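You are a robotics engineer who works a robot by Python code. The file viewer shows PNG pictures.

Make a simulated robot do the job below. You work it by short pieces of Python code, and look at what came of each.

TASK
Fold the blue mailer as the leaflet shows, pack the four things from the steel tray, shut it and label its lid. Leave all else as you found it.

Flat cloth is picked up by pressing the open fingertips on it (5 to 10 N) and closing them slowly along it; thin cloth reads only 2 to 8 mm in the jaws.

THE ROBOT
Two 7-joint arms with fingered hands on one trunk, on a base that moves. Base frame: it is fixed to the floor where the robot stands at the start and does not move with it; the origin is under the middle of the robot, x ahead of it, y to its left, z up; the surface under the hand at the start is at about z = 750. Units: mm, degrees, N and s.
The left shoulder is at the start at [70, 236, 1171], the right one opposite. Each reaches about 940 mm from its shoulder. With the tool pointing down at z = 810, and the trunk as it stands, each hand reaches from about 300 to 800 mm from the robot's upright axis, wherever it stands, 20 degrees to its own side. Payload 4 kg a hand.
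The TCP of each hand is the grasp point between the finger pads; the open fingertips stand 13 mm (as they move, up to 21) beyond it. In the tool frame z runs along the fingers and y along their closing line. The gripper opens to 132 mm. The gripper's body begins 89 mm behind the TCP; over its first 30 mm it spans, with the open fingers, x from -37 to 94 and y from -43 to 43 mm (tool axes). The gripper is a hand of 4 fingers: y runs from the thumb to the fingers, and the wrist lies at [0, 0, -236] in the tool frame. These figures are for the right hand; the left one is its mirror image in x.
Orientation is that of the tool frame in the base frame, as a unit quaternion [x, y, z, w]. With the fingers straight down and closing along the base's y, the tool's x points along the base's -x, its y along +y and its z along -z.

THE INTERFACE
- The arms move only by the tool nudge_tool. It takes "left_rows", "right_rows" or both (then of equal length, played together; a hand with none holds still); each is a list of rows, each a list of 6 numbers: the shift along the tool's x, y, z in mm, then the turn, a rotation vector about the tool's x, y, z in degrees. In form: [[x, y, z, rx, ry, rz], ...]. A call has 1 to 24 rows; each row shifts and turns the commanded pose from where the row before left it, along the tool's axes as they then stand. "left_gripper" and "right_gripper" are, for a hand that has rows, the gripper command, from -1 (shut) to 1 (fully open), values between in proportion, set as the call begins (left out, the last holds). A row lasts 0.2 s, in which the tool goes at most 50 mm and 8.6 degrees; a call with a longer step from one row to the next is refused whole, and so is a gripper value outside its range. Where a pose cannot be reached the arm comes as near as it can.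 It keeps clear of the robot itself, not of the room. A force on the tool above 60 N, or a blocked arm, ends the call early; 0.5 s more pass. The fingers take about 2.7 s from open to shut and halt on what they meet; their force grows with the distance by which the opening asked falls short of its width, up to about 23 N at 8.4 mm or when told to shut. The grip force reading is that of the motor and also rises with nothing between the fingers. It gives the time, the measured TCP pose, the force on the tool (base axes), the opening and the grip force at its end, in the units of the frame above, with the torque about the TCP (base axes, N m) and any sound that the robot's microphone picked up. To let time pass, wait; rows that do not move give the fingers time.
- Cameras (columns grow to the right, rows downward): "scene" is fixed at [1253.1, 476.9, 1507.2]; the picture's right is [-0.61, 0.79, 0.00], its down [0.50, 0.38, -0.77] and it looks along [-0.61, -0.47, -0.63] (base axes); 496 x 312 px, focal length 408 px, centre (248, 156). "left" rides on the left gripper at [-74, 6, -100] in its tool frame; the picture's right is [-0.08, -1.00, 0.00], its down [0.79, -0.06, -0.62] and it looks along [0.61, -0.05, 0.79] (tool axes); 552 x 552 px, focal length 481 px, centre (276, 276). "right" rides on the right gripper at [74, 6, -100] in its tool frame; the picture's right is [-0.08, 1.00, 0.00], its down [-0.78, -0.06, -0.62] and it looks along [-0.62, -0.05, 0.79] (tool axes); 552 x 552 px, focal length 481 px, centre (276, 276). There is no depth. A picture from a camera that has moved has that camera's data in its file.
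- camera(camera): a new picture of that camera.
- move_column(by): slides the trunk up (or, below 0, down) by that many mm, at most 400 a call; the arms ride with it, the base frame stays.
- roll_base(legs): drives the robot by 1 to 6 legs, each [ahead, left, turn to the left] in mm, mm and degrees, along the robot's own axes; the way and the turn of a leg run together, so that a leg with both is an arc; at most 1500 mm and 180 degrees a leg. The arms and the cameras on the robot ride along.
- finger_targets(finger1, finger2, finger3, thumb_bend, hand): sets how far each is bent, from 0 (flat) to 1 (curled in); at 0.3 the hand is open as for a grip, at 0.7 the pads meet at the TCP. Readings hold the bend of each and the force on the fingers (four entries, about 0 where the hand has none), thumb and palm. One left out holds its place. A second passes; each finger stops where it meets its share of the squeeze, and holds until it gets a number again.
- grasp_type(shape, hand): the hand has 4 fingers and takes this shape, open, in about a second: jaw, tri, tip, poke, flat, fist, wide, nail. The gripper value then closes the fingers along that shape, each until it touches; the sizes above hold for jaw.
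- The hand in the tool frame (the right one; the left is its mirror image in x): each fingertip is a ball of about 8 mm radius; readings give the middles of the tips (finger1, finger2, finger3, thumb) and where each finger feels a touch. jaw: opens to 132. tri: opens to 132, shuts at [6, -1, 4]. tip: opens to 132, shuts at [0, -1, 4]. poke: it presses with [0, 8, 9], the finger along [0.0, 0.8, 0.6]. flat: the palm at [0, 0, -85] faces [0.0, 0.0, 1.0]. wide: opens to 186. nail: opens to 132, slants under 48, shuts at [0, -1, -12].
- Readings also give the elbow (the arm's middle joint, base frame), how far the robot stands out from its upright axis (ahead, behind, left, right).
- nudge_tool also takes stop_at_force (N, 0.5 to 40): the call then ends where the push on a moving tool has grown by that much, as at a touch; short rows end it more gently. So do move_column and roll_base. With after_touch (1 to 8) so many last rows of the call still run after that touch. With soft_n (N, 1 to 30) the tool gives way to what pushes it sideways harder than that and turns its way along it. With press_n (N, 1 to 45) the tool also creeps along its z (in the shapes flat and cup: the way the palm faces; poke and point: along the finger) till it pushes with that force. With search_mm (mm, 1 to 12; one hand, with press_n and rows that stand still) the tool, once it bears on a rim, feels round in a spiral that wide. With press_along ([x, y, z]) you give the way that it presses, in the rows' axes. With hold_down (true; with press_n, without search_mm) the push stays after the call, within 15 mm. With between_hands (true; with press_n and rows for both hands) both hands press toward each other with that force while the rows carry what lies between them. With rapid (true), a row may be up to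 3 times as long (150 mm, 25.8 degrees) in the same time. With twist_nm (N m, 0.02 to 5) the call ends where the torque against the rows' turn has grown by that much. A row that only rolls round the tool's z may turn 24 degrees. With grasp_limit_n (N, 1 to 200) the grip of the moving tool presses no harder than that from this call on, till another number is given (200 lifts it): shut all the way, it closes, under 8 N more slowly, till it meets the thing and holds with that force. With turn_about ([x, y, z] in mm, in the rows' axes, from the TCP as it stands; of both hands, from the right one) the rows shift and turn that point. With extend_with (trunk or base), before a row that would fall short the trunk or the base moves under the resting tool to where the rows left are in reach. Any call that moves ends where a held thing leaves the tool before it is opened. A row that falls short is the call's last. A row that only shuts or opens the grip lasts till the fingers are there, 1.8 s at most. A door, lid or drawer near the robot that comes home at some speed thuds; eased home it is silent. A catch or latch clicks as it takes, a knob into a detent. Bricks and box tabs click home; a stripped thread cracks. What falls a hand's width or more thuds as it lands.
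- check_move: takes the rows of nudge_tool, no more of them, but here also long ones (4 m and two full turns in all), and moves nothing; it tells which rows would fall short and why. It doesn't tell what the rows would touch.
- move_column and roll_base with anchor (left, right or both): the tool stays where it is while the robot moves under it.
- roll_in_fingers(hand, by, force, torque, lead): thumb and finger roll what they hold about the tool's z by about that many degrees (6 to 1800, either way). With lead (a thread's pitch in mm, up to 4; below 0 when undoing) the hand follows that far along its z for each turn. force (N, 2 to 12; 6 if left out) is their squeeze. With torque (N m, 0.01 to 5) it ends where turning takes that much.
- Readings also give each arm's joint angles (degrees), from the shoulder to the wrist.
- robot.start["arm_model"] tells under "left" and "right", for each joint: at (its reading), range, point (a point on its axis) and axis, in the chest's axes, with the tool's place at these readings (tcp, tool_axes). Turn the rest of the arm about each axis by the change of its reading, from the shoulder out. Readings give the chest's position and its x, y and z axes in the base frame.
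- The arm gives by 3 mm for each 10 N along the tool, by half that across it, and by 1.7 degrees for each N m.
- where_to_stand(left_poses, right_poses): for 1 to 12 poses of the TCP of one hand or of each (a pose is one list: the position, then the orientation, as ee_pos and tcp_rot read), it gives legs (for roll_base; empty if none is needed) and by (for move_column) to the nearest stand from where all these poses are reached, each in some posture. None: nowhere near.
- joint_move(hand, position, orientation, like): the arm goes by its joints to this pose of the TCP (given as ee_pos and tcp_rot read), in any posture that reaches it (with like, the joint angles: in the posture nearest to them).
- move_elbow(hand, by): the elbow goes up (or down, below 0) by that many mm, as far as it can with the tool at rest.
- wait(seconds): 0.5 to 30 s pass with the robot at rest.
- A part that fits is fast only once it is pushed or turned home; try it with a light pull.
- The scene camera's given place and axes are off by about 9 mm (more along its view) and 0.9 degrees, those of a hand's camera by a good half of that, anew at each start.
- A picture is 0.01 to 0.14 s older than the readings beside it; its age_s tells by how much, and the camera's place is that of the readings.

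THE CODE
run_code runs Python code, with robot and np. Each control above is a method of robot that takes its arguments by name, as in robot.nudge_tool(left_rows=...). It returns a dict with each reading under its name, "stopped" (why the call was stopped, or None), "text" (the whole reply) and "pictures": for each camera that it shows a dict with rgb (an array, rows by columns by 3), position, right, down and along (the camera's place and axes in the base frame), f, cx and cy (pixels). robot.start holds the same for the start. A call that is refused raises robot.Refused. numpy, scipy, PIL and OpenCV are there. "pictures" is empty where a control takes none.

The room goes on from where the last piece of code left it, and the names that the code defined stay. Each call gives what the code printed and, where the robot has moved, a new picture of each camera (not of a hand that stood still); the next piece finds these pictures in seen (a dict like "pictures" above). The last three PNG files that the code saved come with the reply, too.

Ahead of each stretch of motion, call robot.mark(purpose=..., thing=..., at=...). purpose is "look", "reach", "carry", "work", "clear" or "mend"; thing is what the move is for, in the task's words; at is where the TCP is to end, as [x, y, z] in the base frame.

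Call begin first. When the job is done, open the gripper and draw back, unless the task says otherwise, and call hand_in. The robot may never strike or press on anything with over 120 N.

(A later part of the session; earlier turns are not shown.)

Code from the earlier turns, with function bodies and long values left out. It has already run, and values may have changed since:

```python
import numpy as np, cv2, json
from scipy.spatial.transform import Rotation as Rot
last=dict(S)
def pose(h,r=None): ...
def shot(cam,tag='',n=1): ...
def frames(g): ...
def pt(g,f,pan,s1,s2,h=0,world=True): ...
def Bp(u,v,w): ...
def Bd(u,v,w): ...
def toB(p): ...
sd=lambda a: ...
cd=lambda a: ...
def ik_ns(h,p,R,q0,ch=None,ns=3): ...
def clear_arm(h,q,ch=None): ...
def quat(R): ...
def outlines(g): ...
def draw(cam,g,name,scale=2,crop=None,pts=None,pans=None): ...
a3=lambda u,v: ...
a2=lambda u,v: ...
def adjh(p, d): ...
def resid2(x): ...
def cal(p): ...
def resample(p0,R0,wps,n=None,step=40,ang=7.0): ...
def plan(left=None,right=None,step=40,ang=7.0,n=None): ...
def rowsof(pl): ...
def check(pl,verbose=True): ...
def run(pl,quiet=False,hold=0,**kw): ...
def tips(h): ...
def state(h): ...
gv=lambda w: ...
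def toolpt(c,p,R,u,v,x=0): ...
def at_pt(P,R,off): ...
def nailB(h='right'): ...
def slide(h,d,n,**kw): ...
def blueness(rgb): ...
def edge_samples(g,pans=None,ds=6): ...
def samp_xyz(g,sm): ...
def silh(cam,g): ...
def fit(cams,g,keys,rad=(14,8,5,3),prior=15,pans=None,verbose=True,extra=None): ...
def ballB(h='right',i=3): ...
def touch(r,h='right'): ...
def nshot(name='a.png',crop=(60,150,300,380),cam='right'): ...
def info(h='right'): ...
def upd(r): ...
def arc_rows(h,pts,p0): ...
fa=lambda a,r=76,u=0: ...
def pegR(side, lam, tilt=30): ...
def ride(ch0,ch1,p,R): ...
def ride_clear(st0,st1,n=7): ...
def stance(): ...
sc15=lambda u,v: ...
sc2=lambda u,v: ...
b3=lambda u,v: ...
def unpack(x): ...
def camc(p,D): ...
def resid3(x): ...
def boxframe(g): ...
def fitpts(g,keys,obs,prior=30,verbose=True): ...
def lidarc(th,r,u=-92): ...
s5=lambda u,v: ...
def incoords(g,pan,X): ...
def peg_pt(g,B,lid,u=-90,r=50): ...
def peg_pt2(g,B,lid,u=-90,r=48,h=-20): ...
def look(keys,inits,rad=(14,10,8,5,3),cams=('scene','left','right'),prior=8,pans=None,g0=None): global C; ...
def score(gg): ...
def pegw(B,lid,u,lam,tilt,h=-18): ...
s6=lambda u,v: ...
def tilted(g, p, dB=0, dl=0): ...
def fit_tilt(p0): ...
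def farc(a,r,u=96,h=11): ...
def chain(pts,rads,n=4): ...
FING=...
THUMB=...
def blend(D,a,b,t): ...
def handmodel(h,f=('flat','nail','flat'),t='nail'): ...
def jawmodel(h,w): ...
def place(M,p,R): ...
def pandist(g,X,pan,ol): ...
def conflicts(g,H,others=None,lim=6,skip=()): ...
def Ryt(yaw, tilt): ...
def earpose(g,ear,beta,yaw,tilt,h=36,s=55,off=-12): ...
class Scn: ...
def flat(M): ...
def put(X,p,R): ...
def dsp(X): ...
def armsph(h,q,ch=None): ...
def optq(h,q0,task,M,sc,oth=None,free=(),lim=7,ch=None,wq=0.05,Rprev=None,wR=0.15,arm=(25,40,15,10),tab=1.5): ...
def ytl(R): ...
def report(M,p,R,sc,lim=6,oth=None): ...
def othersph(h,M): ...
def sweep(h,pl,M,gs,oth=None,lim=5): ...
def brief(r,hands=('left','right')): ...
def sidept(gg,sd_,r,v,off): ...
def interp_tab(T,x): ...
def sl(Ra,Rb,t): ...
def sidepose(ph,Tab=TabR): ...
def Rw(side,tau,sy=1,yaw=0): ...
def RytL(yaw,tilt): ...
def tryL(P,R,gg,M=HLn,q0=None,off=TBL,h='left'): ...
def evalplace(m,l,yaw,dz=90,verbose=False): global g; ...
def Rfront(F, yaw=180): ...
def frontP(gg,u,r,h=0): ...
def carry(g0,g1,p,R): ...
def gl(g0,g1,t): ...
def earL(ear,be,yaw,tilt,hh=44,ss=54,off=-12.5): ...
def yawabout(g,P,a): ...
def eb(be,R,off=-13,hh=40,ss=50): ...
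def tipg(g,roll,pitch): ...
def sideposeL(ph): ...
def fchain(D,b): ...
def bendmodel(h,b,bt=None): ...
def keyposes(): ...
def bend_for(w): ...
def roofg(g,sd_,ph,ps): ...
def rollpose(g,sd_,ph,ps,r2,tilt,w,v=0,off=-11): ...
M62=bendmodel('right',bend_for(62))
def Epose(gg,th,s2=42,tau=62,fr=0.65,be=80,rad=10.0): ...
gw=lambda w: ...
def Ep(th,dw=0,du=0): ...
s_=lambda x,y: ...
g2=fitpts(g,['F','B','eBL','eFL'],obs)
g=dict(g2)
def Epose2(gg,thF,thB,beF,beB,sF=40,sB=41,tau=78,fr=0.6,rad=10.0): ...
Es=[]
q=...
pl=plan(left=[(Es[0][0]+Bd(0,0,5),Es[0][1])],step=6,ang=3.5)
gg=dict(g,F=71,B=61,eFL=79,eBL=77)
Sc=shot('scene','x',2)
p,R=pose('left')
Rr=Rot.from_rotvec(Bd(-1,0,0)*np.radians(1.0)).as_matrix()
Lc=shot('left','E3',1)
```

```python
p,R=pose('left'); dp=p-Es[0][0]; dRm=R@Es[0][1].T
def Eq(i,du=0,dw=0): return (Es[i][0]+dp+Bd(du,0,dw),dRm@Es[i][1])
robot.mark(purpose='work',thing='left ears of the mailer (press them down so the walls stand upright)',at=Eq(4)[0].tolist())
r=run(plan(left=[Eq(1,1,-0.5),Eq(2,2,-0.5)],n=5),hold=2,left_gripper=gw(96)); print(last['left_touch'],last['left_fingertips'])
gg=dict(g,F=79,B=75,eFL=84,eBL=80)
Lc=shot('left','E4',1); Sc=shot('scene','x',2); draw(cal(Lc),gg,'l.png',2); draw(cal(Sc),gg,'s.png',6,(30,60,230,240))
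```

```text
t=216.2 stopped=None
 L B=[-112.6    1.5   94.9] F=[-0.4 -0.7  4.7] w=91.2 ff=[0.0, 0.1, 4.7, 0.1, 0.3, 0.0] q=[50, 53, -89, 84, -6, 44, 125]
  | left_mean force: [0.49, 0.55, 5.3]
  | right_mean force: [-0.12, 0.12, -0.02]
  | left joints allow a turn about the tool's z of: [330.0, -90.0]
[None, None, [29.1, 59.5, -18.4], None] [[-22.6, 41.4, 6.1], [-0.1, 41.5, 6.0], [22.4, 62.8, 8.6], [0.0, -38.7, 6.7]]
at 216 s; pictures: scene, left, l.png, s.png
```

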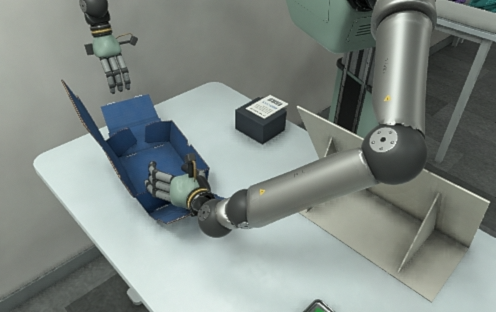

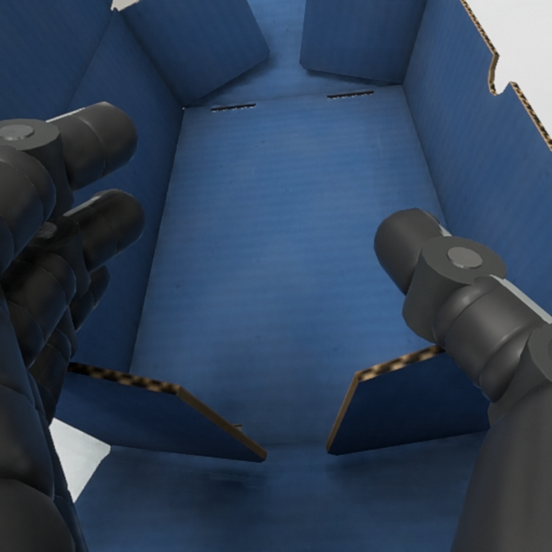

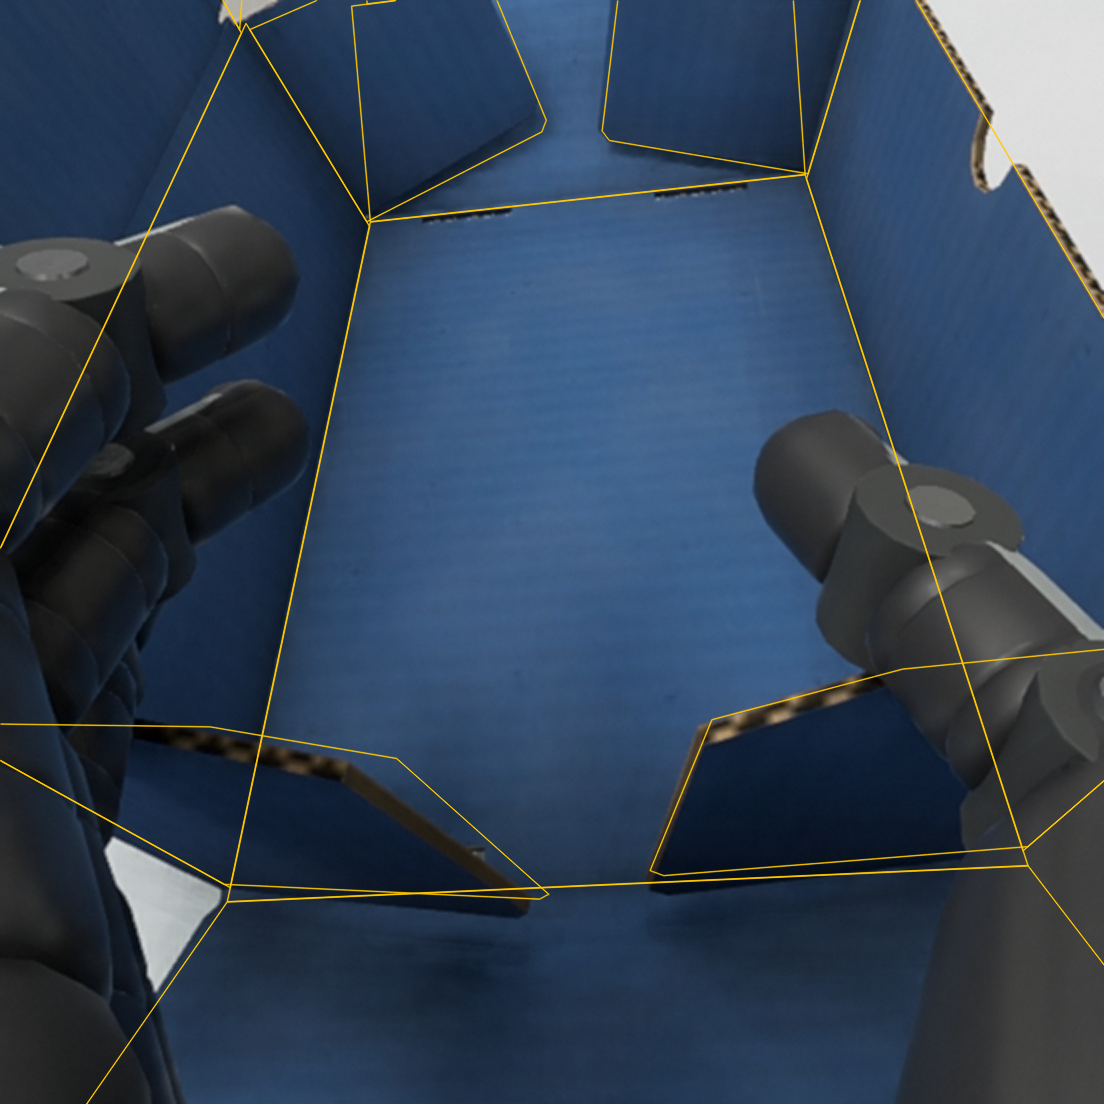

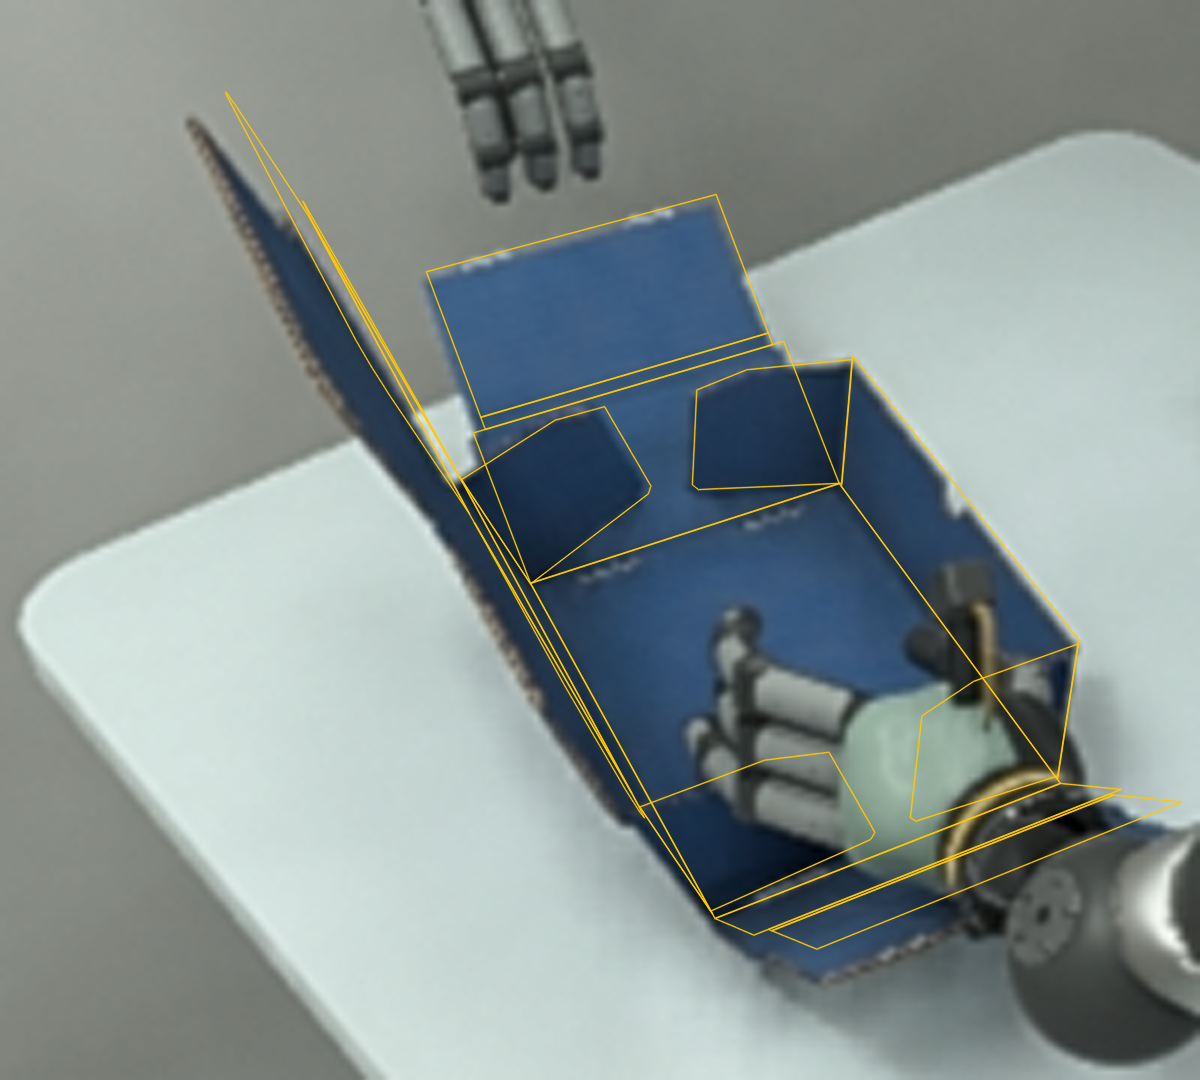

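```python
cl=cal(Lc); cs=cal(Sc)
obs=[(cl,'eBL',4,'Le',(266,452)),(cl,'eBL','eh','Le',(176,383)),(cl,'eFL',4,'Le',(326,438)),(cl,'eFL','eh','Le',(354,362)),(cl,'B','af','H',(119,10)),
 (cs,'F','af','H',s_(851,362)),(cs,'tuck','al-8','Lt-4',s_(192,120))]
g2=fitpts(gg,['F','B','eBL','eFL'],obs)
p,R=pose('left'); cB=p+R@np.array(last['left_touch'][2]); print('back contact',toB(cB),incoords(g2,'eBL',cB[None]))
M=bendmodel('left',0.52); X=place(M,p,R); print(np.c_[incoords(g2,'eFL',X['th'][:9,:3]),X['th'][:9,3]].round(1).tolist(), toB(X['th'][4,:3]))
```

```text
{'F': (79.4, 0.4), 'B': (71.8, 0.3), 'eBL': (78.1, 0.3), 'eFL': (83.7, 0.4)} rms 0.94
back contact [-135.5   65.1   82.3] [[73.7 41.1 -4.3]]
[[77.3, 55.4, 19.6, 9.5], [78.4, 54.7, 13.9, 9.9], [79.6, 54.0, 8.3, 10.2], [80.7, 53.3, 2.7, 10.6], [81.9, 52.5, -2.9, 11.0], [83.4, 52.3, -10.0, 11.5], [84.9, 52.0, -17.2, 12.0], [86.4, 51.7, -24.3, 12.5], [87.9, 51.4, -31.5, 13.0]] [-131.4  -43.4   90. ]
at 216 s; pictures: none, as the robot has not moved
```

```python
g=dict(g2)
cf=np.array([29.,48,-17]); ct=np.array([10.,-31,-17])
def dz(a):
    Rn=Rot.from_rotvec(R[:,2]*np.radians(a)).as_matrix()@R; return (Rn@(cf-ct))[2]-1.5,Rn
a=min(np.linspace(-10,10,81),key=lambda a:abs(dz(a)[0])); Rn=dz(a)[1]
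pn=Bp(-129,38.5,73.3)-Rn@cf; print(a,toB(pn),toB(p),toB(pn+Rn@ct))
r=run(plan(left=[(pn,Rn)],n=5),hold=2,left_gripper=gw(58)); print(last['left_touch'],last['left_fingertips'])
gg=dict(g,F=90,B=90,eFL=88,eBL=86)
Lc=shot('left','E5',1); Sc=shot('scene','x',2); draw(cal(Lc),gg,'l.png',2); draw(cal(Sc),gg,'s.png',6,(30,60,230,240))
```

```text
3.25 [-107.9  -14.8   85.4] [-112.6    1.5   94.9] [-127.5  -42.7   71.8]
t=219.3 stopped=None
 L B=[-107.1   -9.7   90.4] F=[-0.3  3.7 14. ] w=52.4 ff=[0.1, 0.0, 0.4, 0.0, 13.9, 0.0] q=[49, 53, -90, 86, -5, 43, 122]
  | left_mean force: [3.51, -1.63, 14.22]
  | right_mean force: [-0.24, 0.04, 0.25]
  | left joints allow a turn about the tool's z of: [320.0, -90.0]
[None, None, [31.8, 52.2, -23.5], [7.7, -46.3, -24.7]] [[-23.4, 36.5, 5.0], [0.5, 36.4, 4.9], [23.2, 40.1, 5.2], [0.4, -31.7, 2.9]]
at 219 s; pictures: scene, left, l.png, s.png
```

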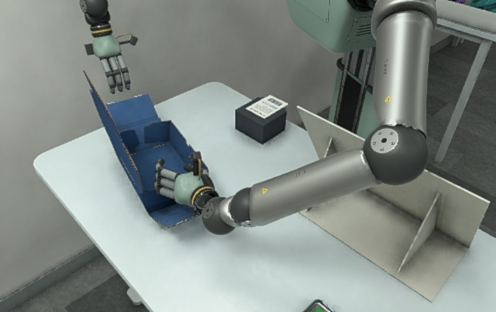

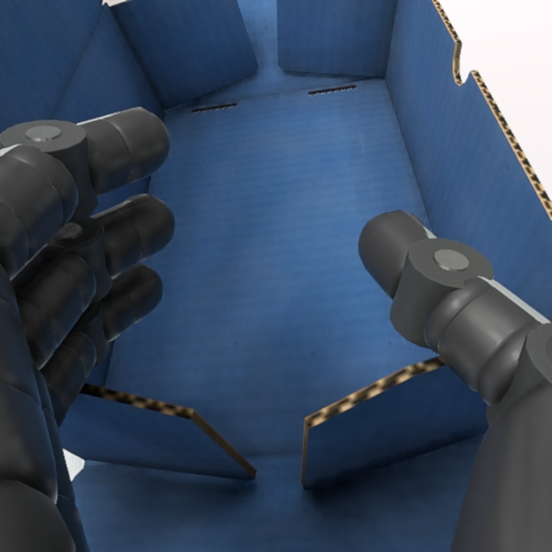

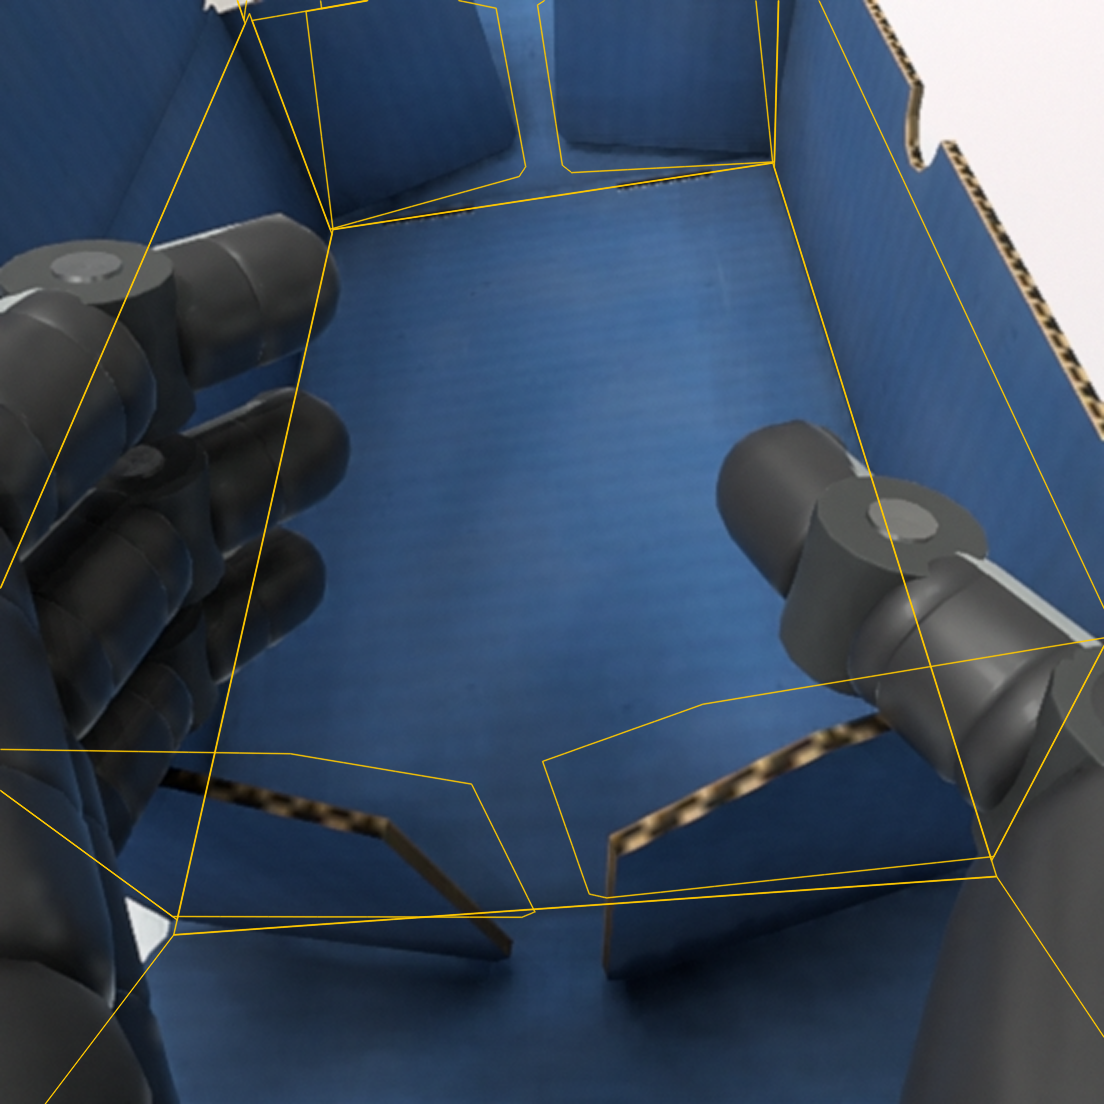

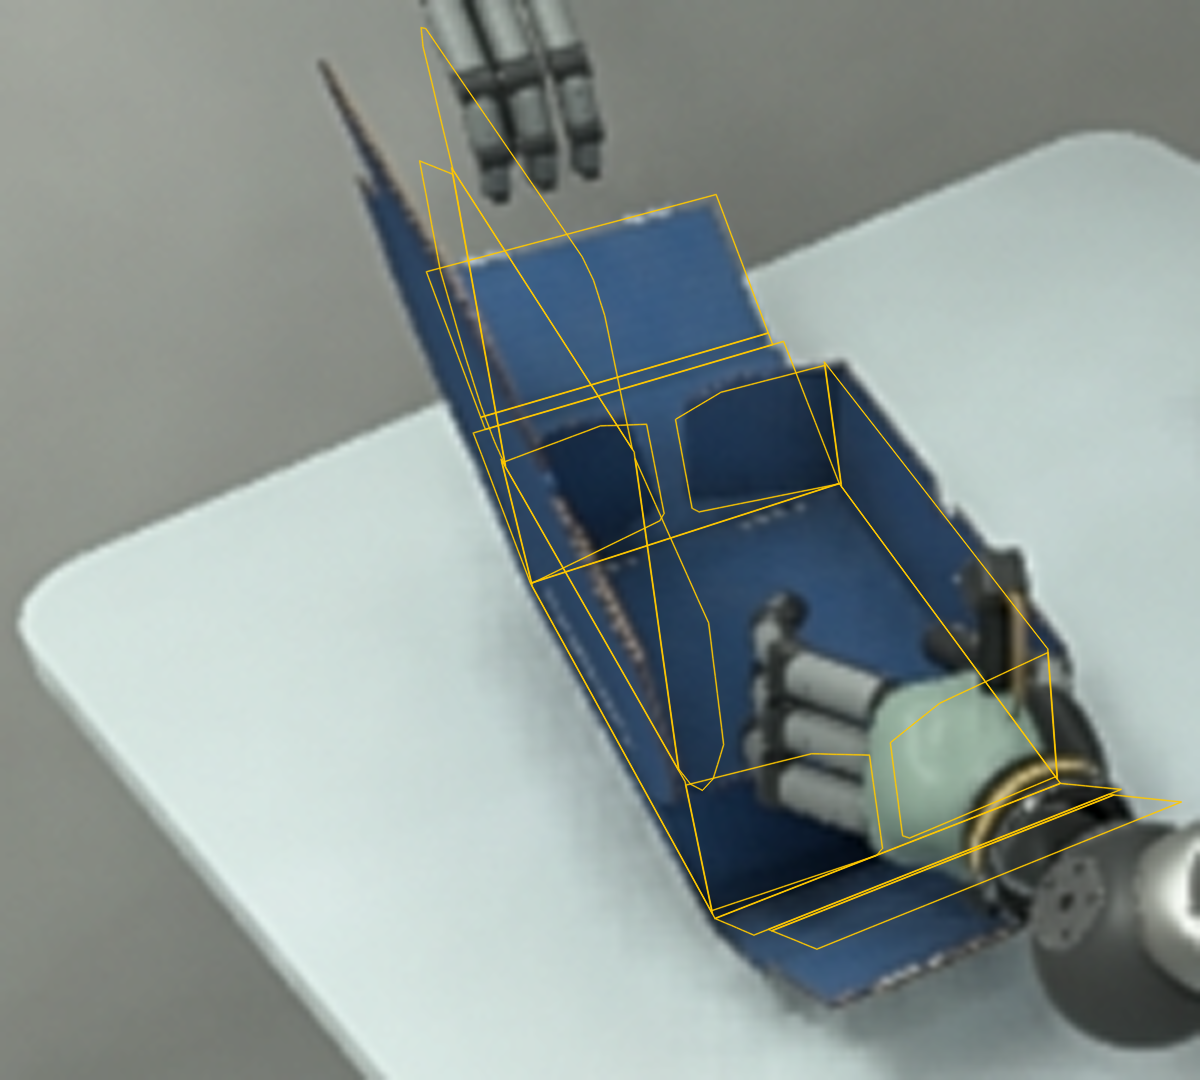

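```python
r=slide('left',(3,10,0.5),4,left_gripper=gw(34)); 
r=upd(robot.nudge_tool(left_rows=[[0.]*6]*2)); brief(r,['left']); print(last['left_touch'],last['left_fingertips'])
Lc=shot('left','E6',1); Sc=shot('scene','x',2); draw(cal(Lc),gg,'l.png',2); draw(cal(Sc),gg,'s.png',6,(30,60,230,240))
```

```text
t=221.4 stopped=None
 L B=[-104.8   -3.1   89.2] F=[-0.2  1.9 10.3] w=34.5 ff=[0.1, 0.1, 3.3, 0.0, 6.8, 0.0] q=[49, 52, -90, 84, -6, 44, 122]
  | left_mean force: [1.05, -0.21, 10.16]
  | right_mean force: [-0.05, 0.01, -0.26]
  | left joints allow a turn about the tool's z of: [330.0, -90.0]
[None, None, [30.1, 48.8, -26.2], [8.9, -43.0, -27.2]] [[-22.6, 24.3, 5.6], [0.1, 23.7, 4.9], [23.6, 33.3, 4.5], [0.4, -23.6, 2.8]]
at 221 s; pictures: scene, left, l.png, s.png
```

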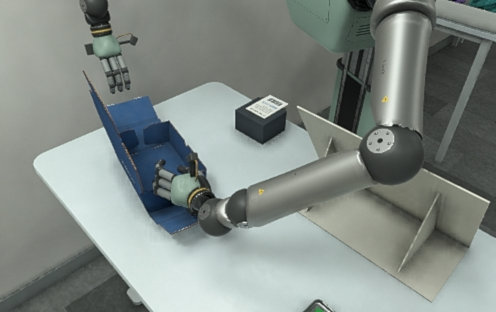

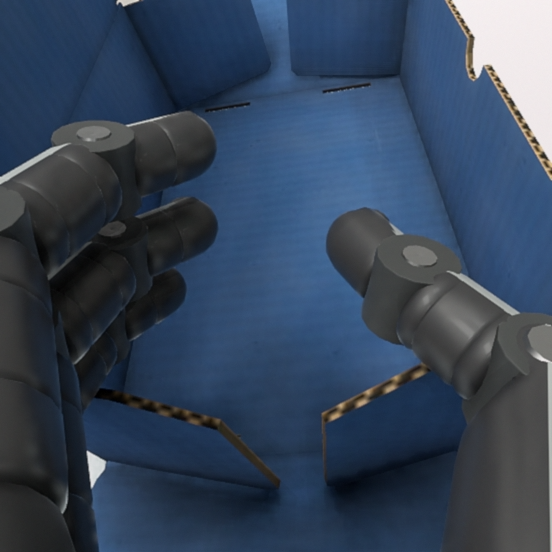

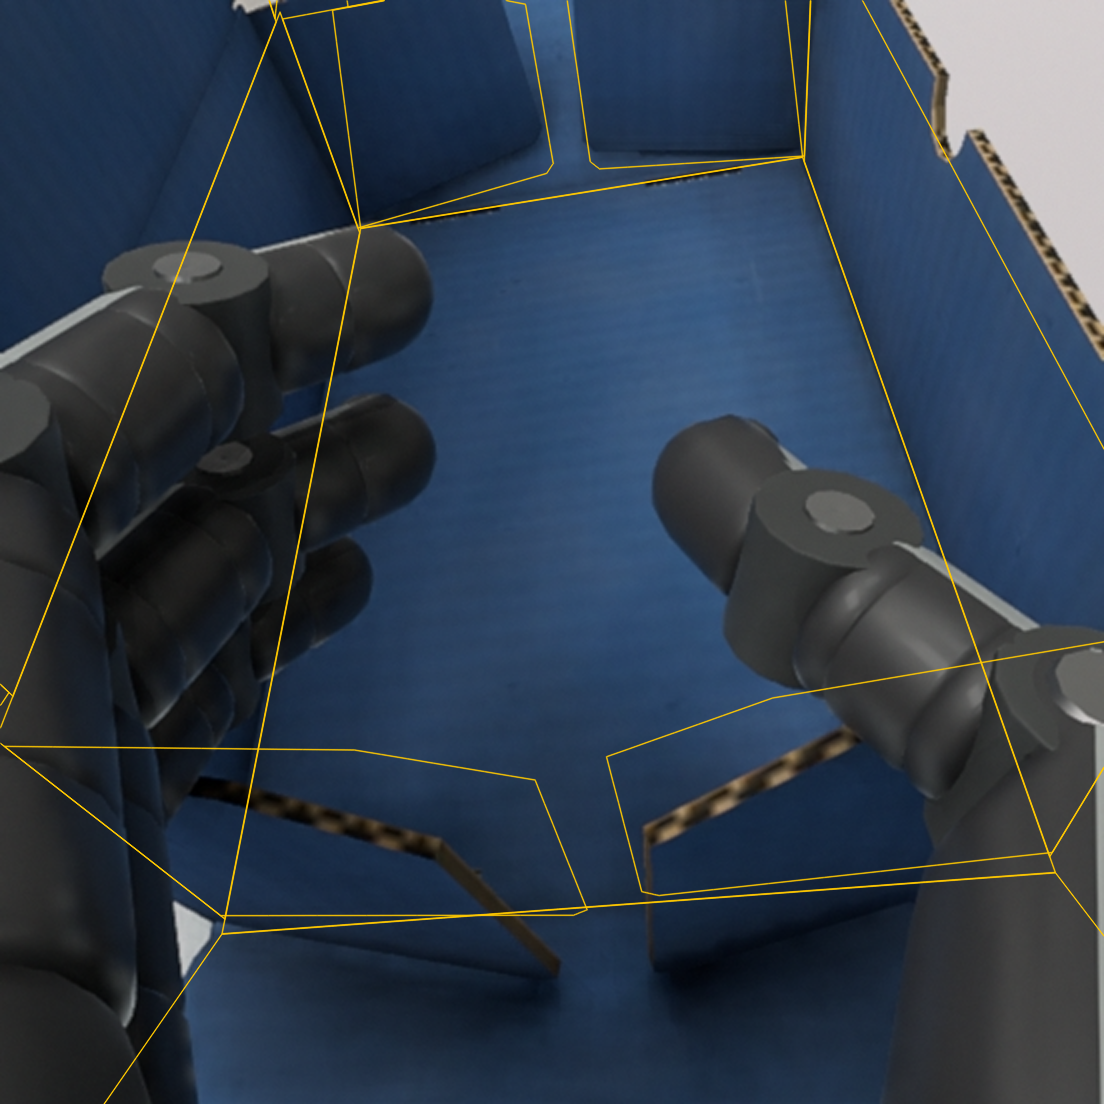

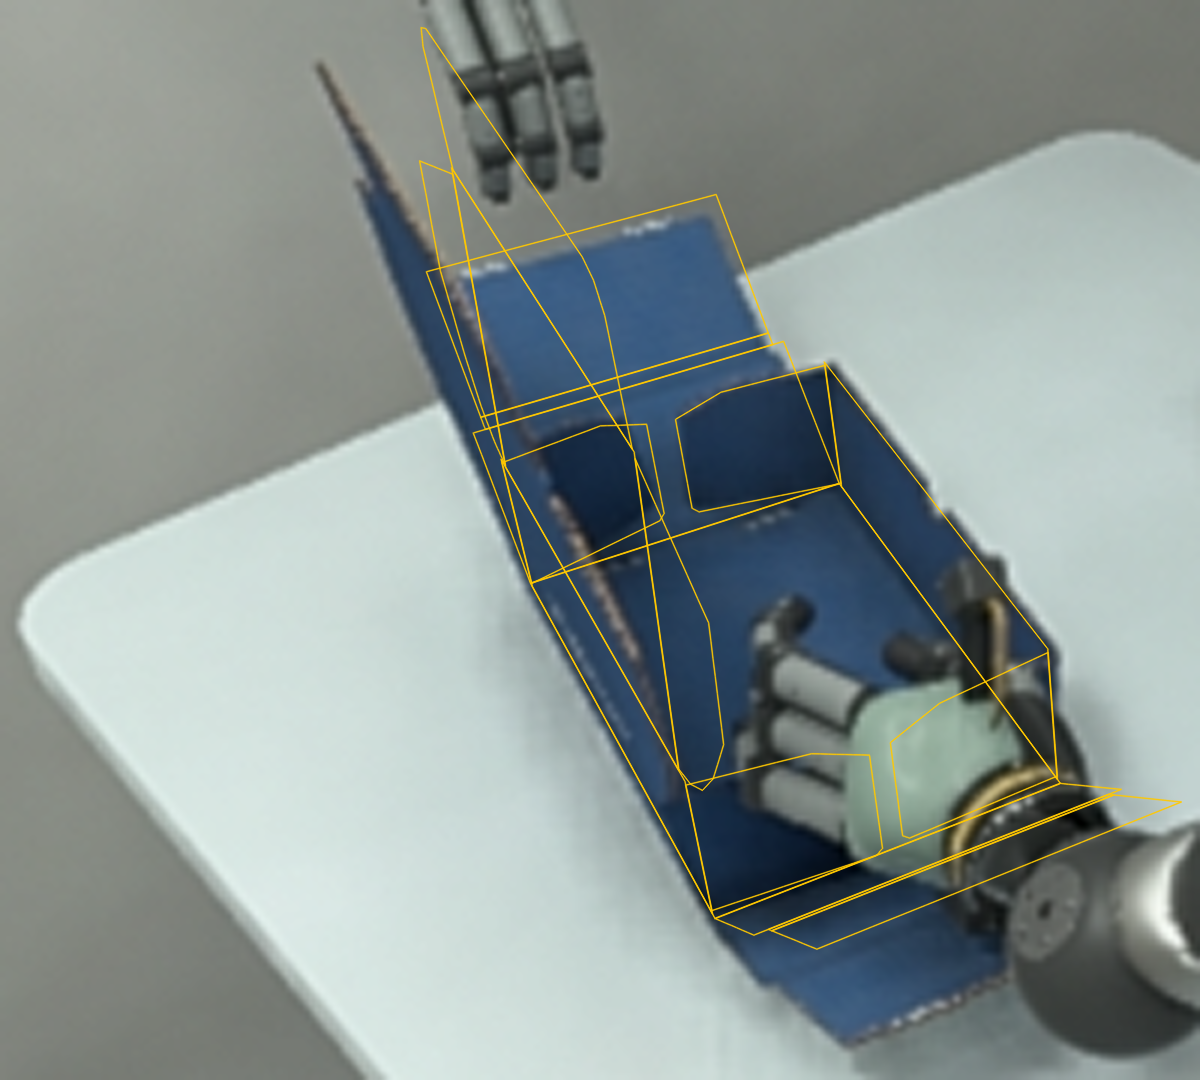

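```python
cl=cal(Lc); cs=cal(Sc); Rc=shot('right','x'); cr=cal(Rc)
obs=[(cl,'eBL',4,'Le',(279,481)),(cl,'eBL','eh','Le',(219,419)),(cl,'eFL',4,'Le',(324,476)),(cl,'eFL','eh','Le',(322,413)),(cl,'B','af','H',(126,3)),(cl,'base','a','-b',(399,76)),
 (cl,'eFR',2,'Le-3',(297,74)),(cl,'eBR',2,'Le-3',(265,73)),
 (cs,'F','af','H',s_(832,364)),(cs,'tuck','al-8','Lt-4',s_(320,65)),(cs,'R2','-bi','Hi',s_(709,217)),(cs,'L2','bi','Hi',s_(851,1043))]
g2=fitpts(dict(gg,R=35,L=15,R1=0,R2=0),['F','B','eBL','eFL','eFR','eBR','R','L'],obs)
draw(cl,g2,'l.png',2); draw(cs,g2,'s.png',6,(30,60,230,240)); draw(cr,g2,'r.png',2)
print(toB(pt(g2,frames(g2),'R2',0,g['Hi']+3)))
```

```text
{'F': (86.9, 0.5), 'B': (82.0, 0.3), 'eBL': (76.9, 0.3), 'eFL': (78.6, 0.4), 'eFR': (74.1, 2.6), 'eBR': (72.7, 3.8), 'R': (33.1, 1.6), 'L': (25.0, 0.6)} rms 1.12
[262.9   0.   89.3]
at 221 s; pictures: l.png, s.png, r.png
```

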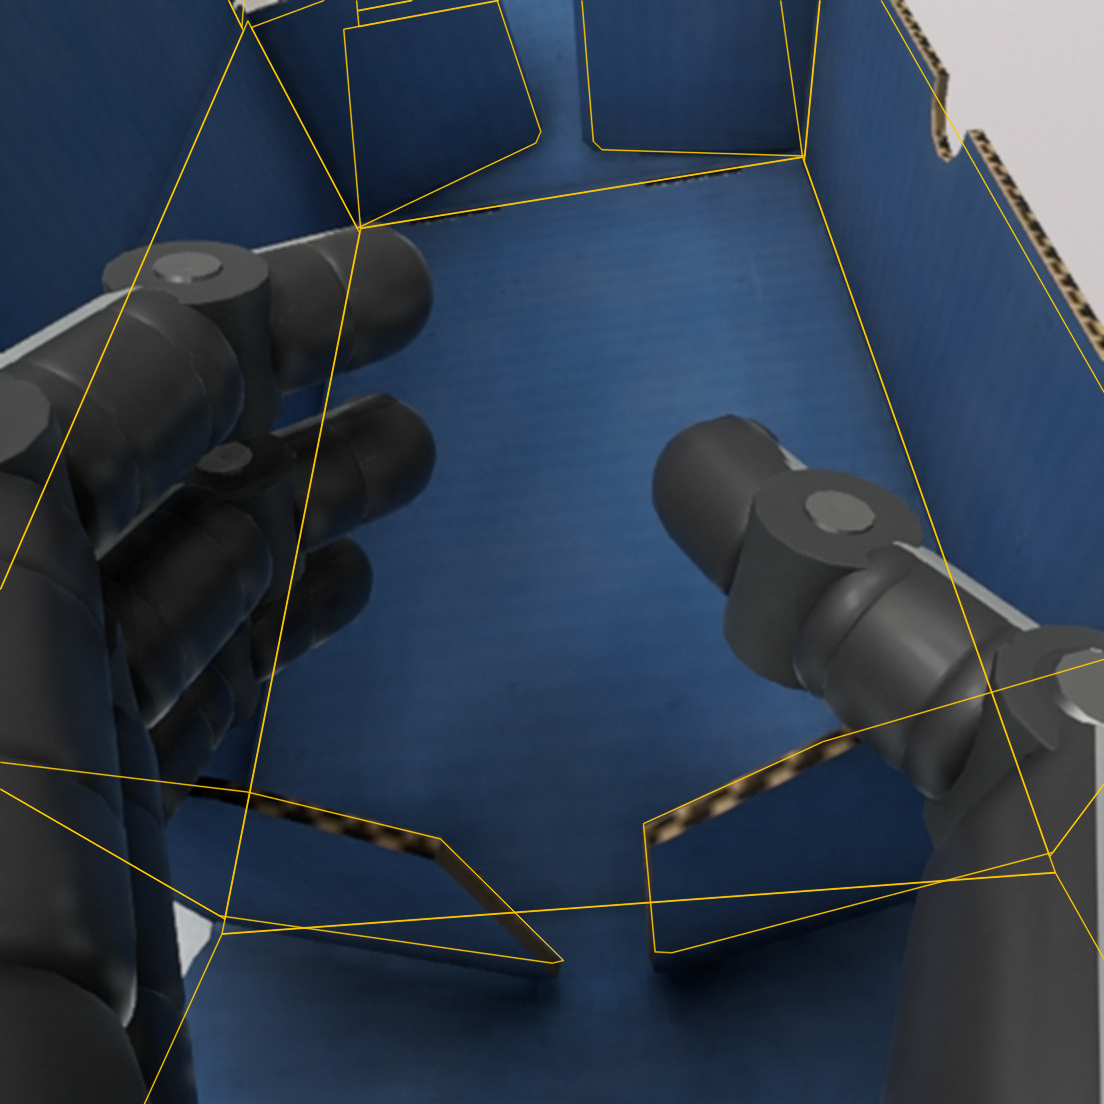

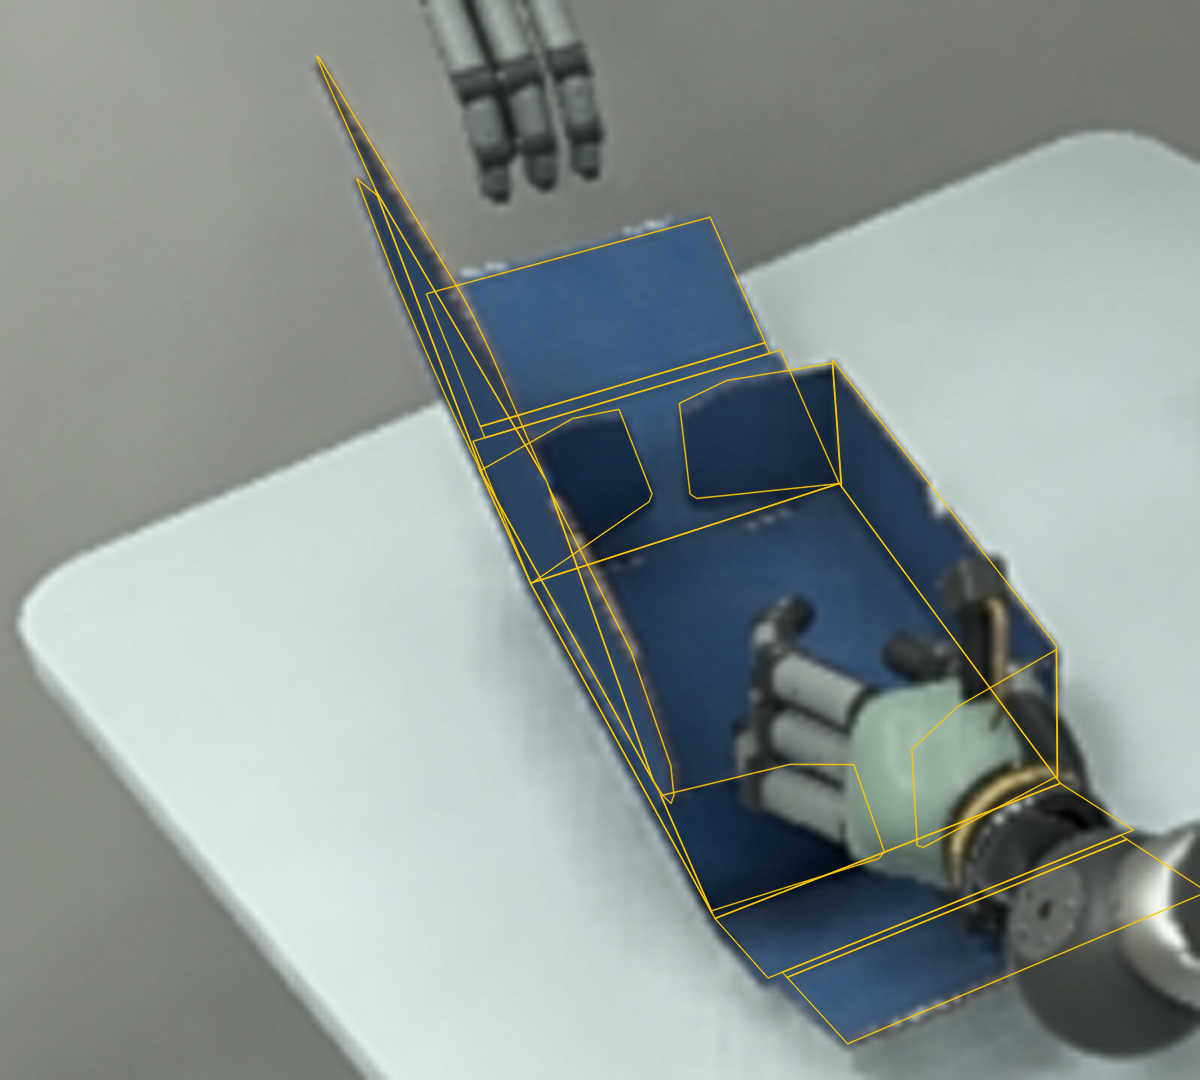

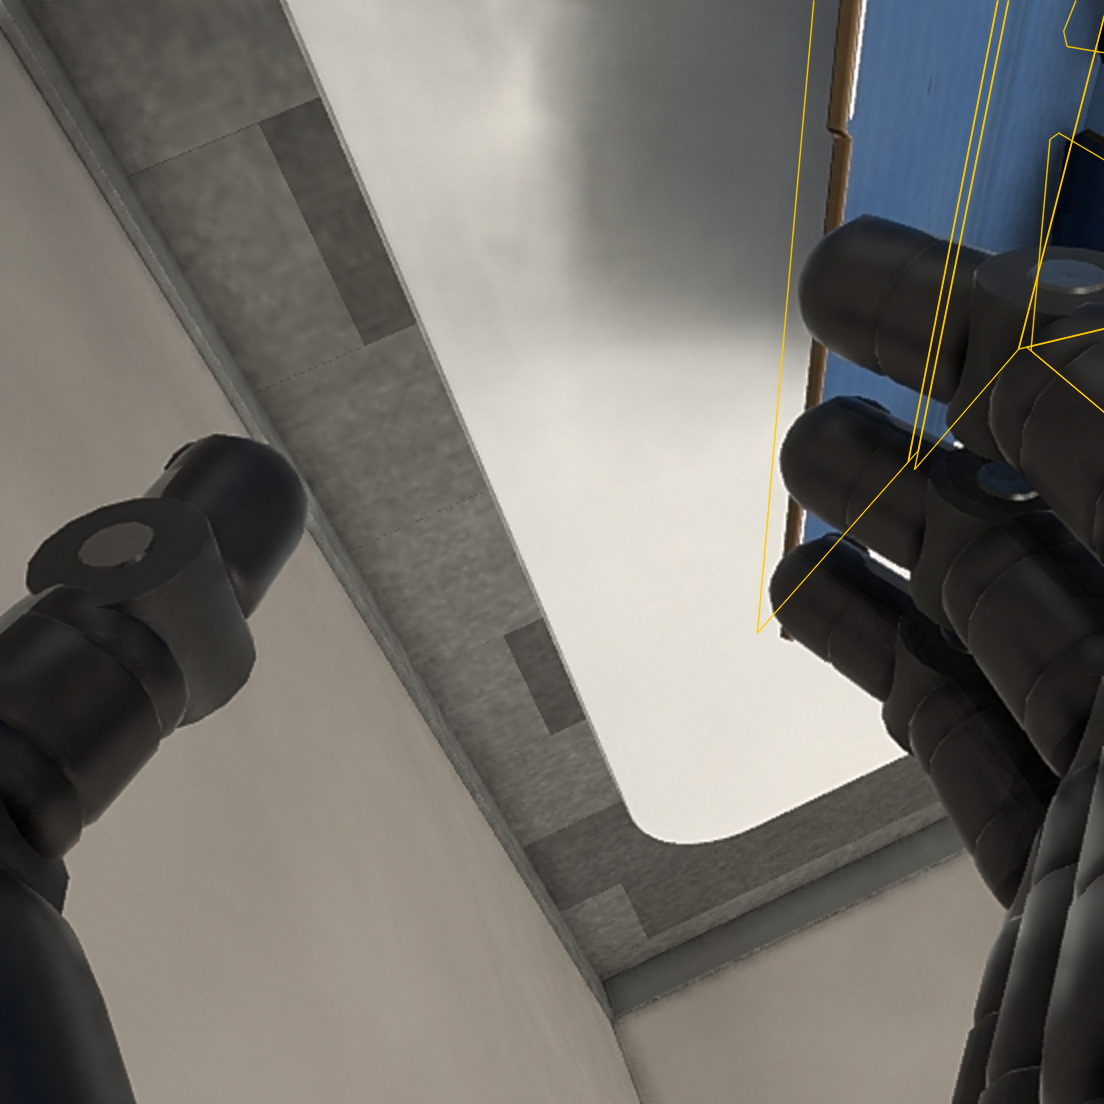

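```python
g=dict(g2,R=35,eFR=78,eBR=76)
def fball(u,w,tilt,sd_='R',wd=62,v=0): return at_pt(Bp(u,v,w),Ryt(90 if sd_=='R' else -90,tilt),np.r_[0,fchain(FING,bend_for(wd))[0]])
wa=[fball(277,105,21)+(20,),fball(274,81,22)+(15,)]
wb=[fball(258,92,22)+(14,),fball(240,105,23)+(14,),fball(216,119,24)+(14,),fball(188,130,24)+(14,),fball(160,135,24)+(14,)]
pl=plan(right=wa); sweep('right',pl,M62,g,None,8)
if check(plan(right=wa+wb)):
    robot.mark(purpose='work',thing='right side wall of the mailer',at=wb[-1][0].tolist())
    r=run(plan(right=wa+wb[:3])); print(last['right_touch'],last['left_touch'],last['left_finger forces'])
    gg=roofg(dict(g,eFR=84,eBR=80),'R',58,10)
    Lc=shot('left','RR1',1); Sc=shot('scene','x',2); Rc=shot('right','RR1'); draw(cal(Rc),gg,'r.png',2); draw(cal(Lc),gg,'l.png',2); draw(cal(Sc),gg,'s.png',6,(30,40,230,240))
```

```text
2 [312.  -0.  71.] {'f1/R2': 7, 'f2/R2': 7, 'f3/R2': 7}
n 13 | every row is in reach
   right err 0.0 q [  91.   43. -109.   84.  -57.   22.   37.] clear wall/stand/disp/table [ 39. 456. 267. 119.]
t=223.5 stopped=None
 R B=[253.7  -0.3 109.7] F=[2.6 0.3 3.5] w=62.6 ff=[2.5, 0.1, 2.5, 0.0, 0.0, 0.0] q=[86, 47, -103, 78, -64, 23, 26]
  | right joints allow a turn about the tool's z of: [150.0, -220.0]
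[[28.0, 56.5, -7.4], None, [-28.4, 56.1, -7.0], None] [None, None, [30.0, 48.3, -25.7], [8.9, -43.0, -26.6]] [0.0, 0.0, 3.1, 0.0, 7.2, 0.1]
at 224 s; pictures: scene, right, r.png, l.png, s.png
```

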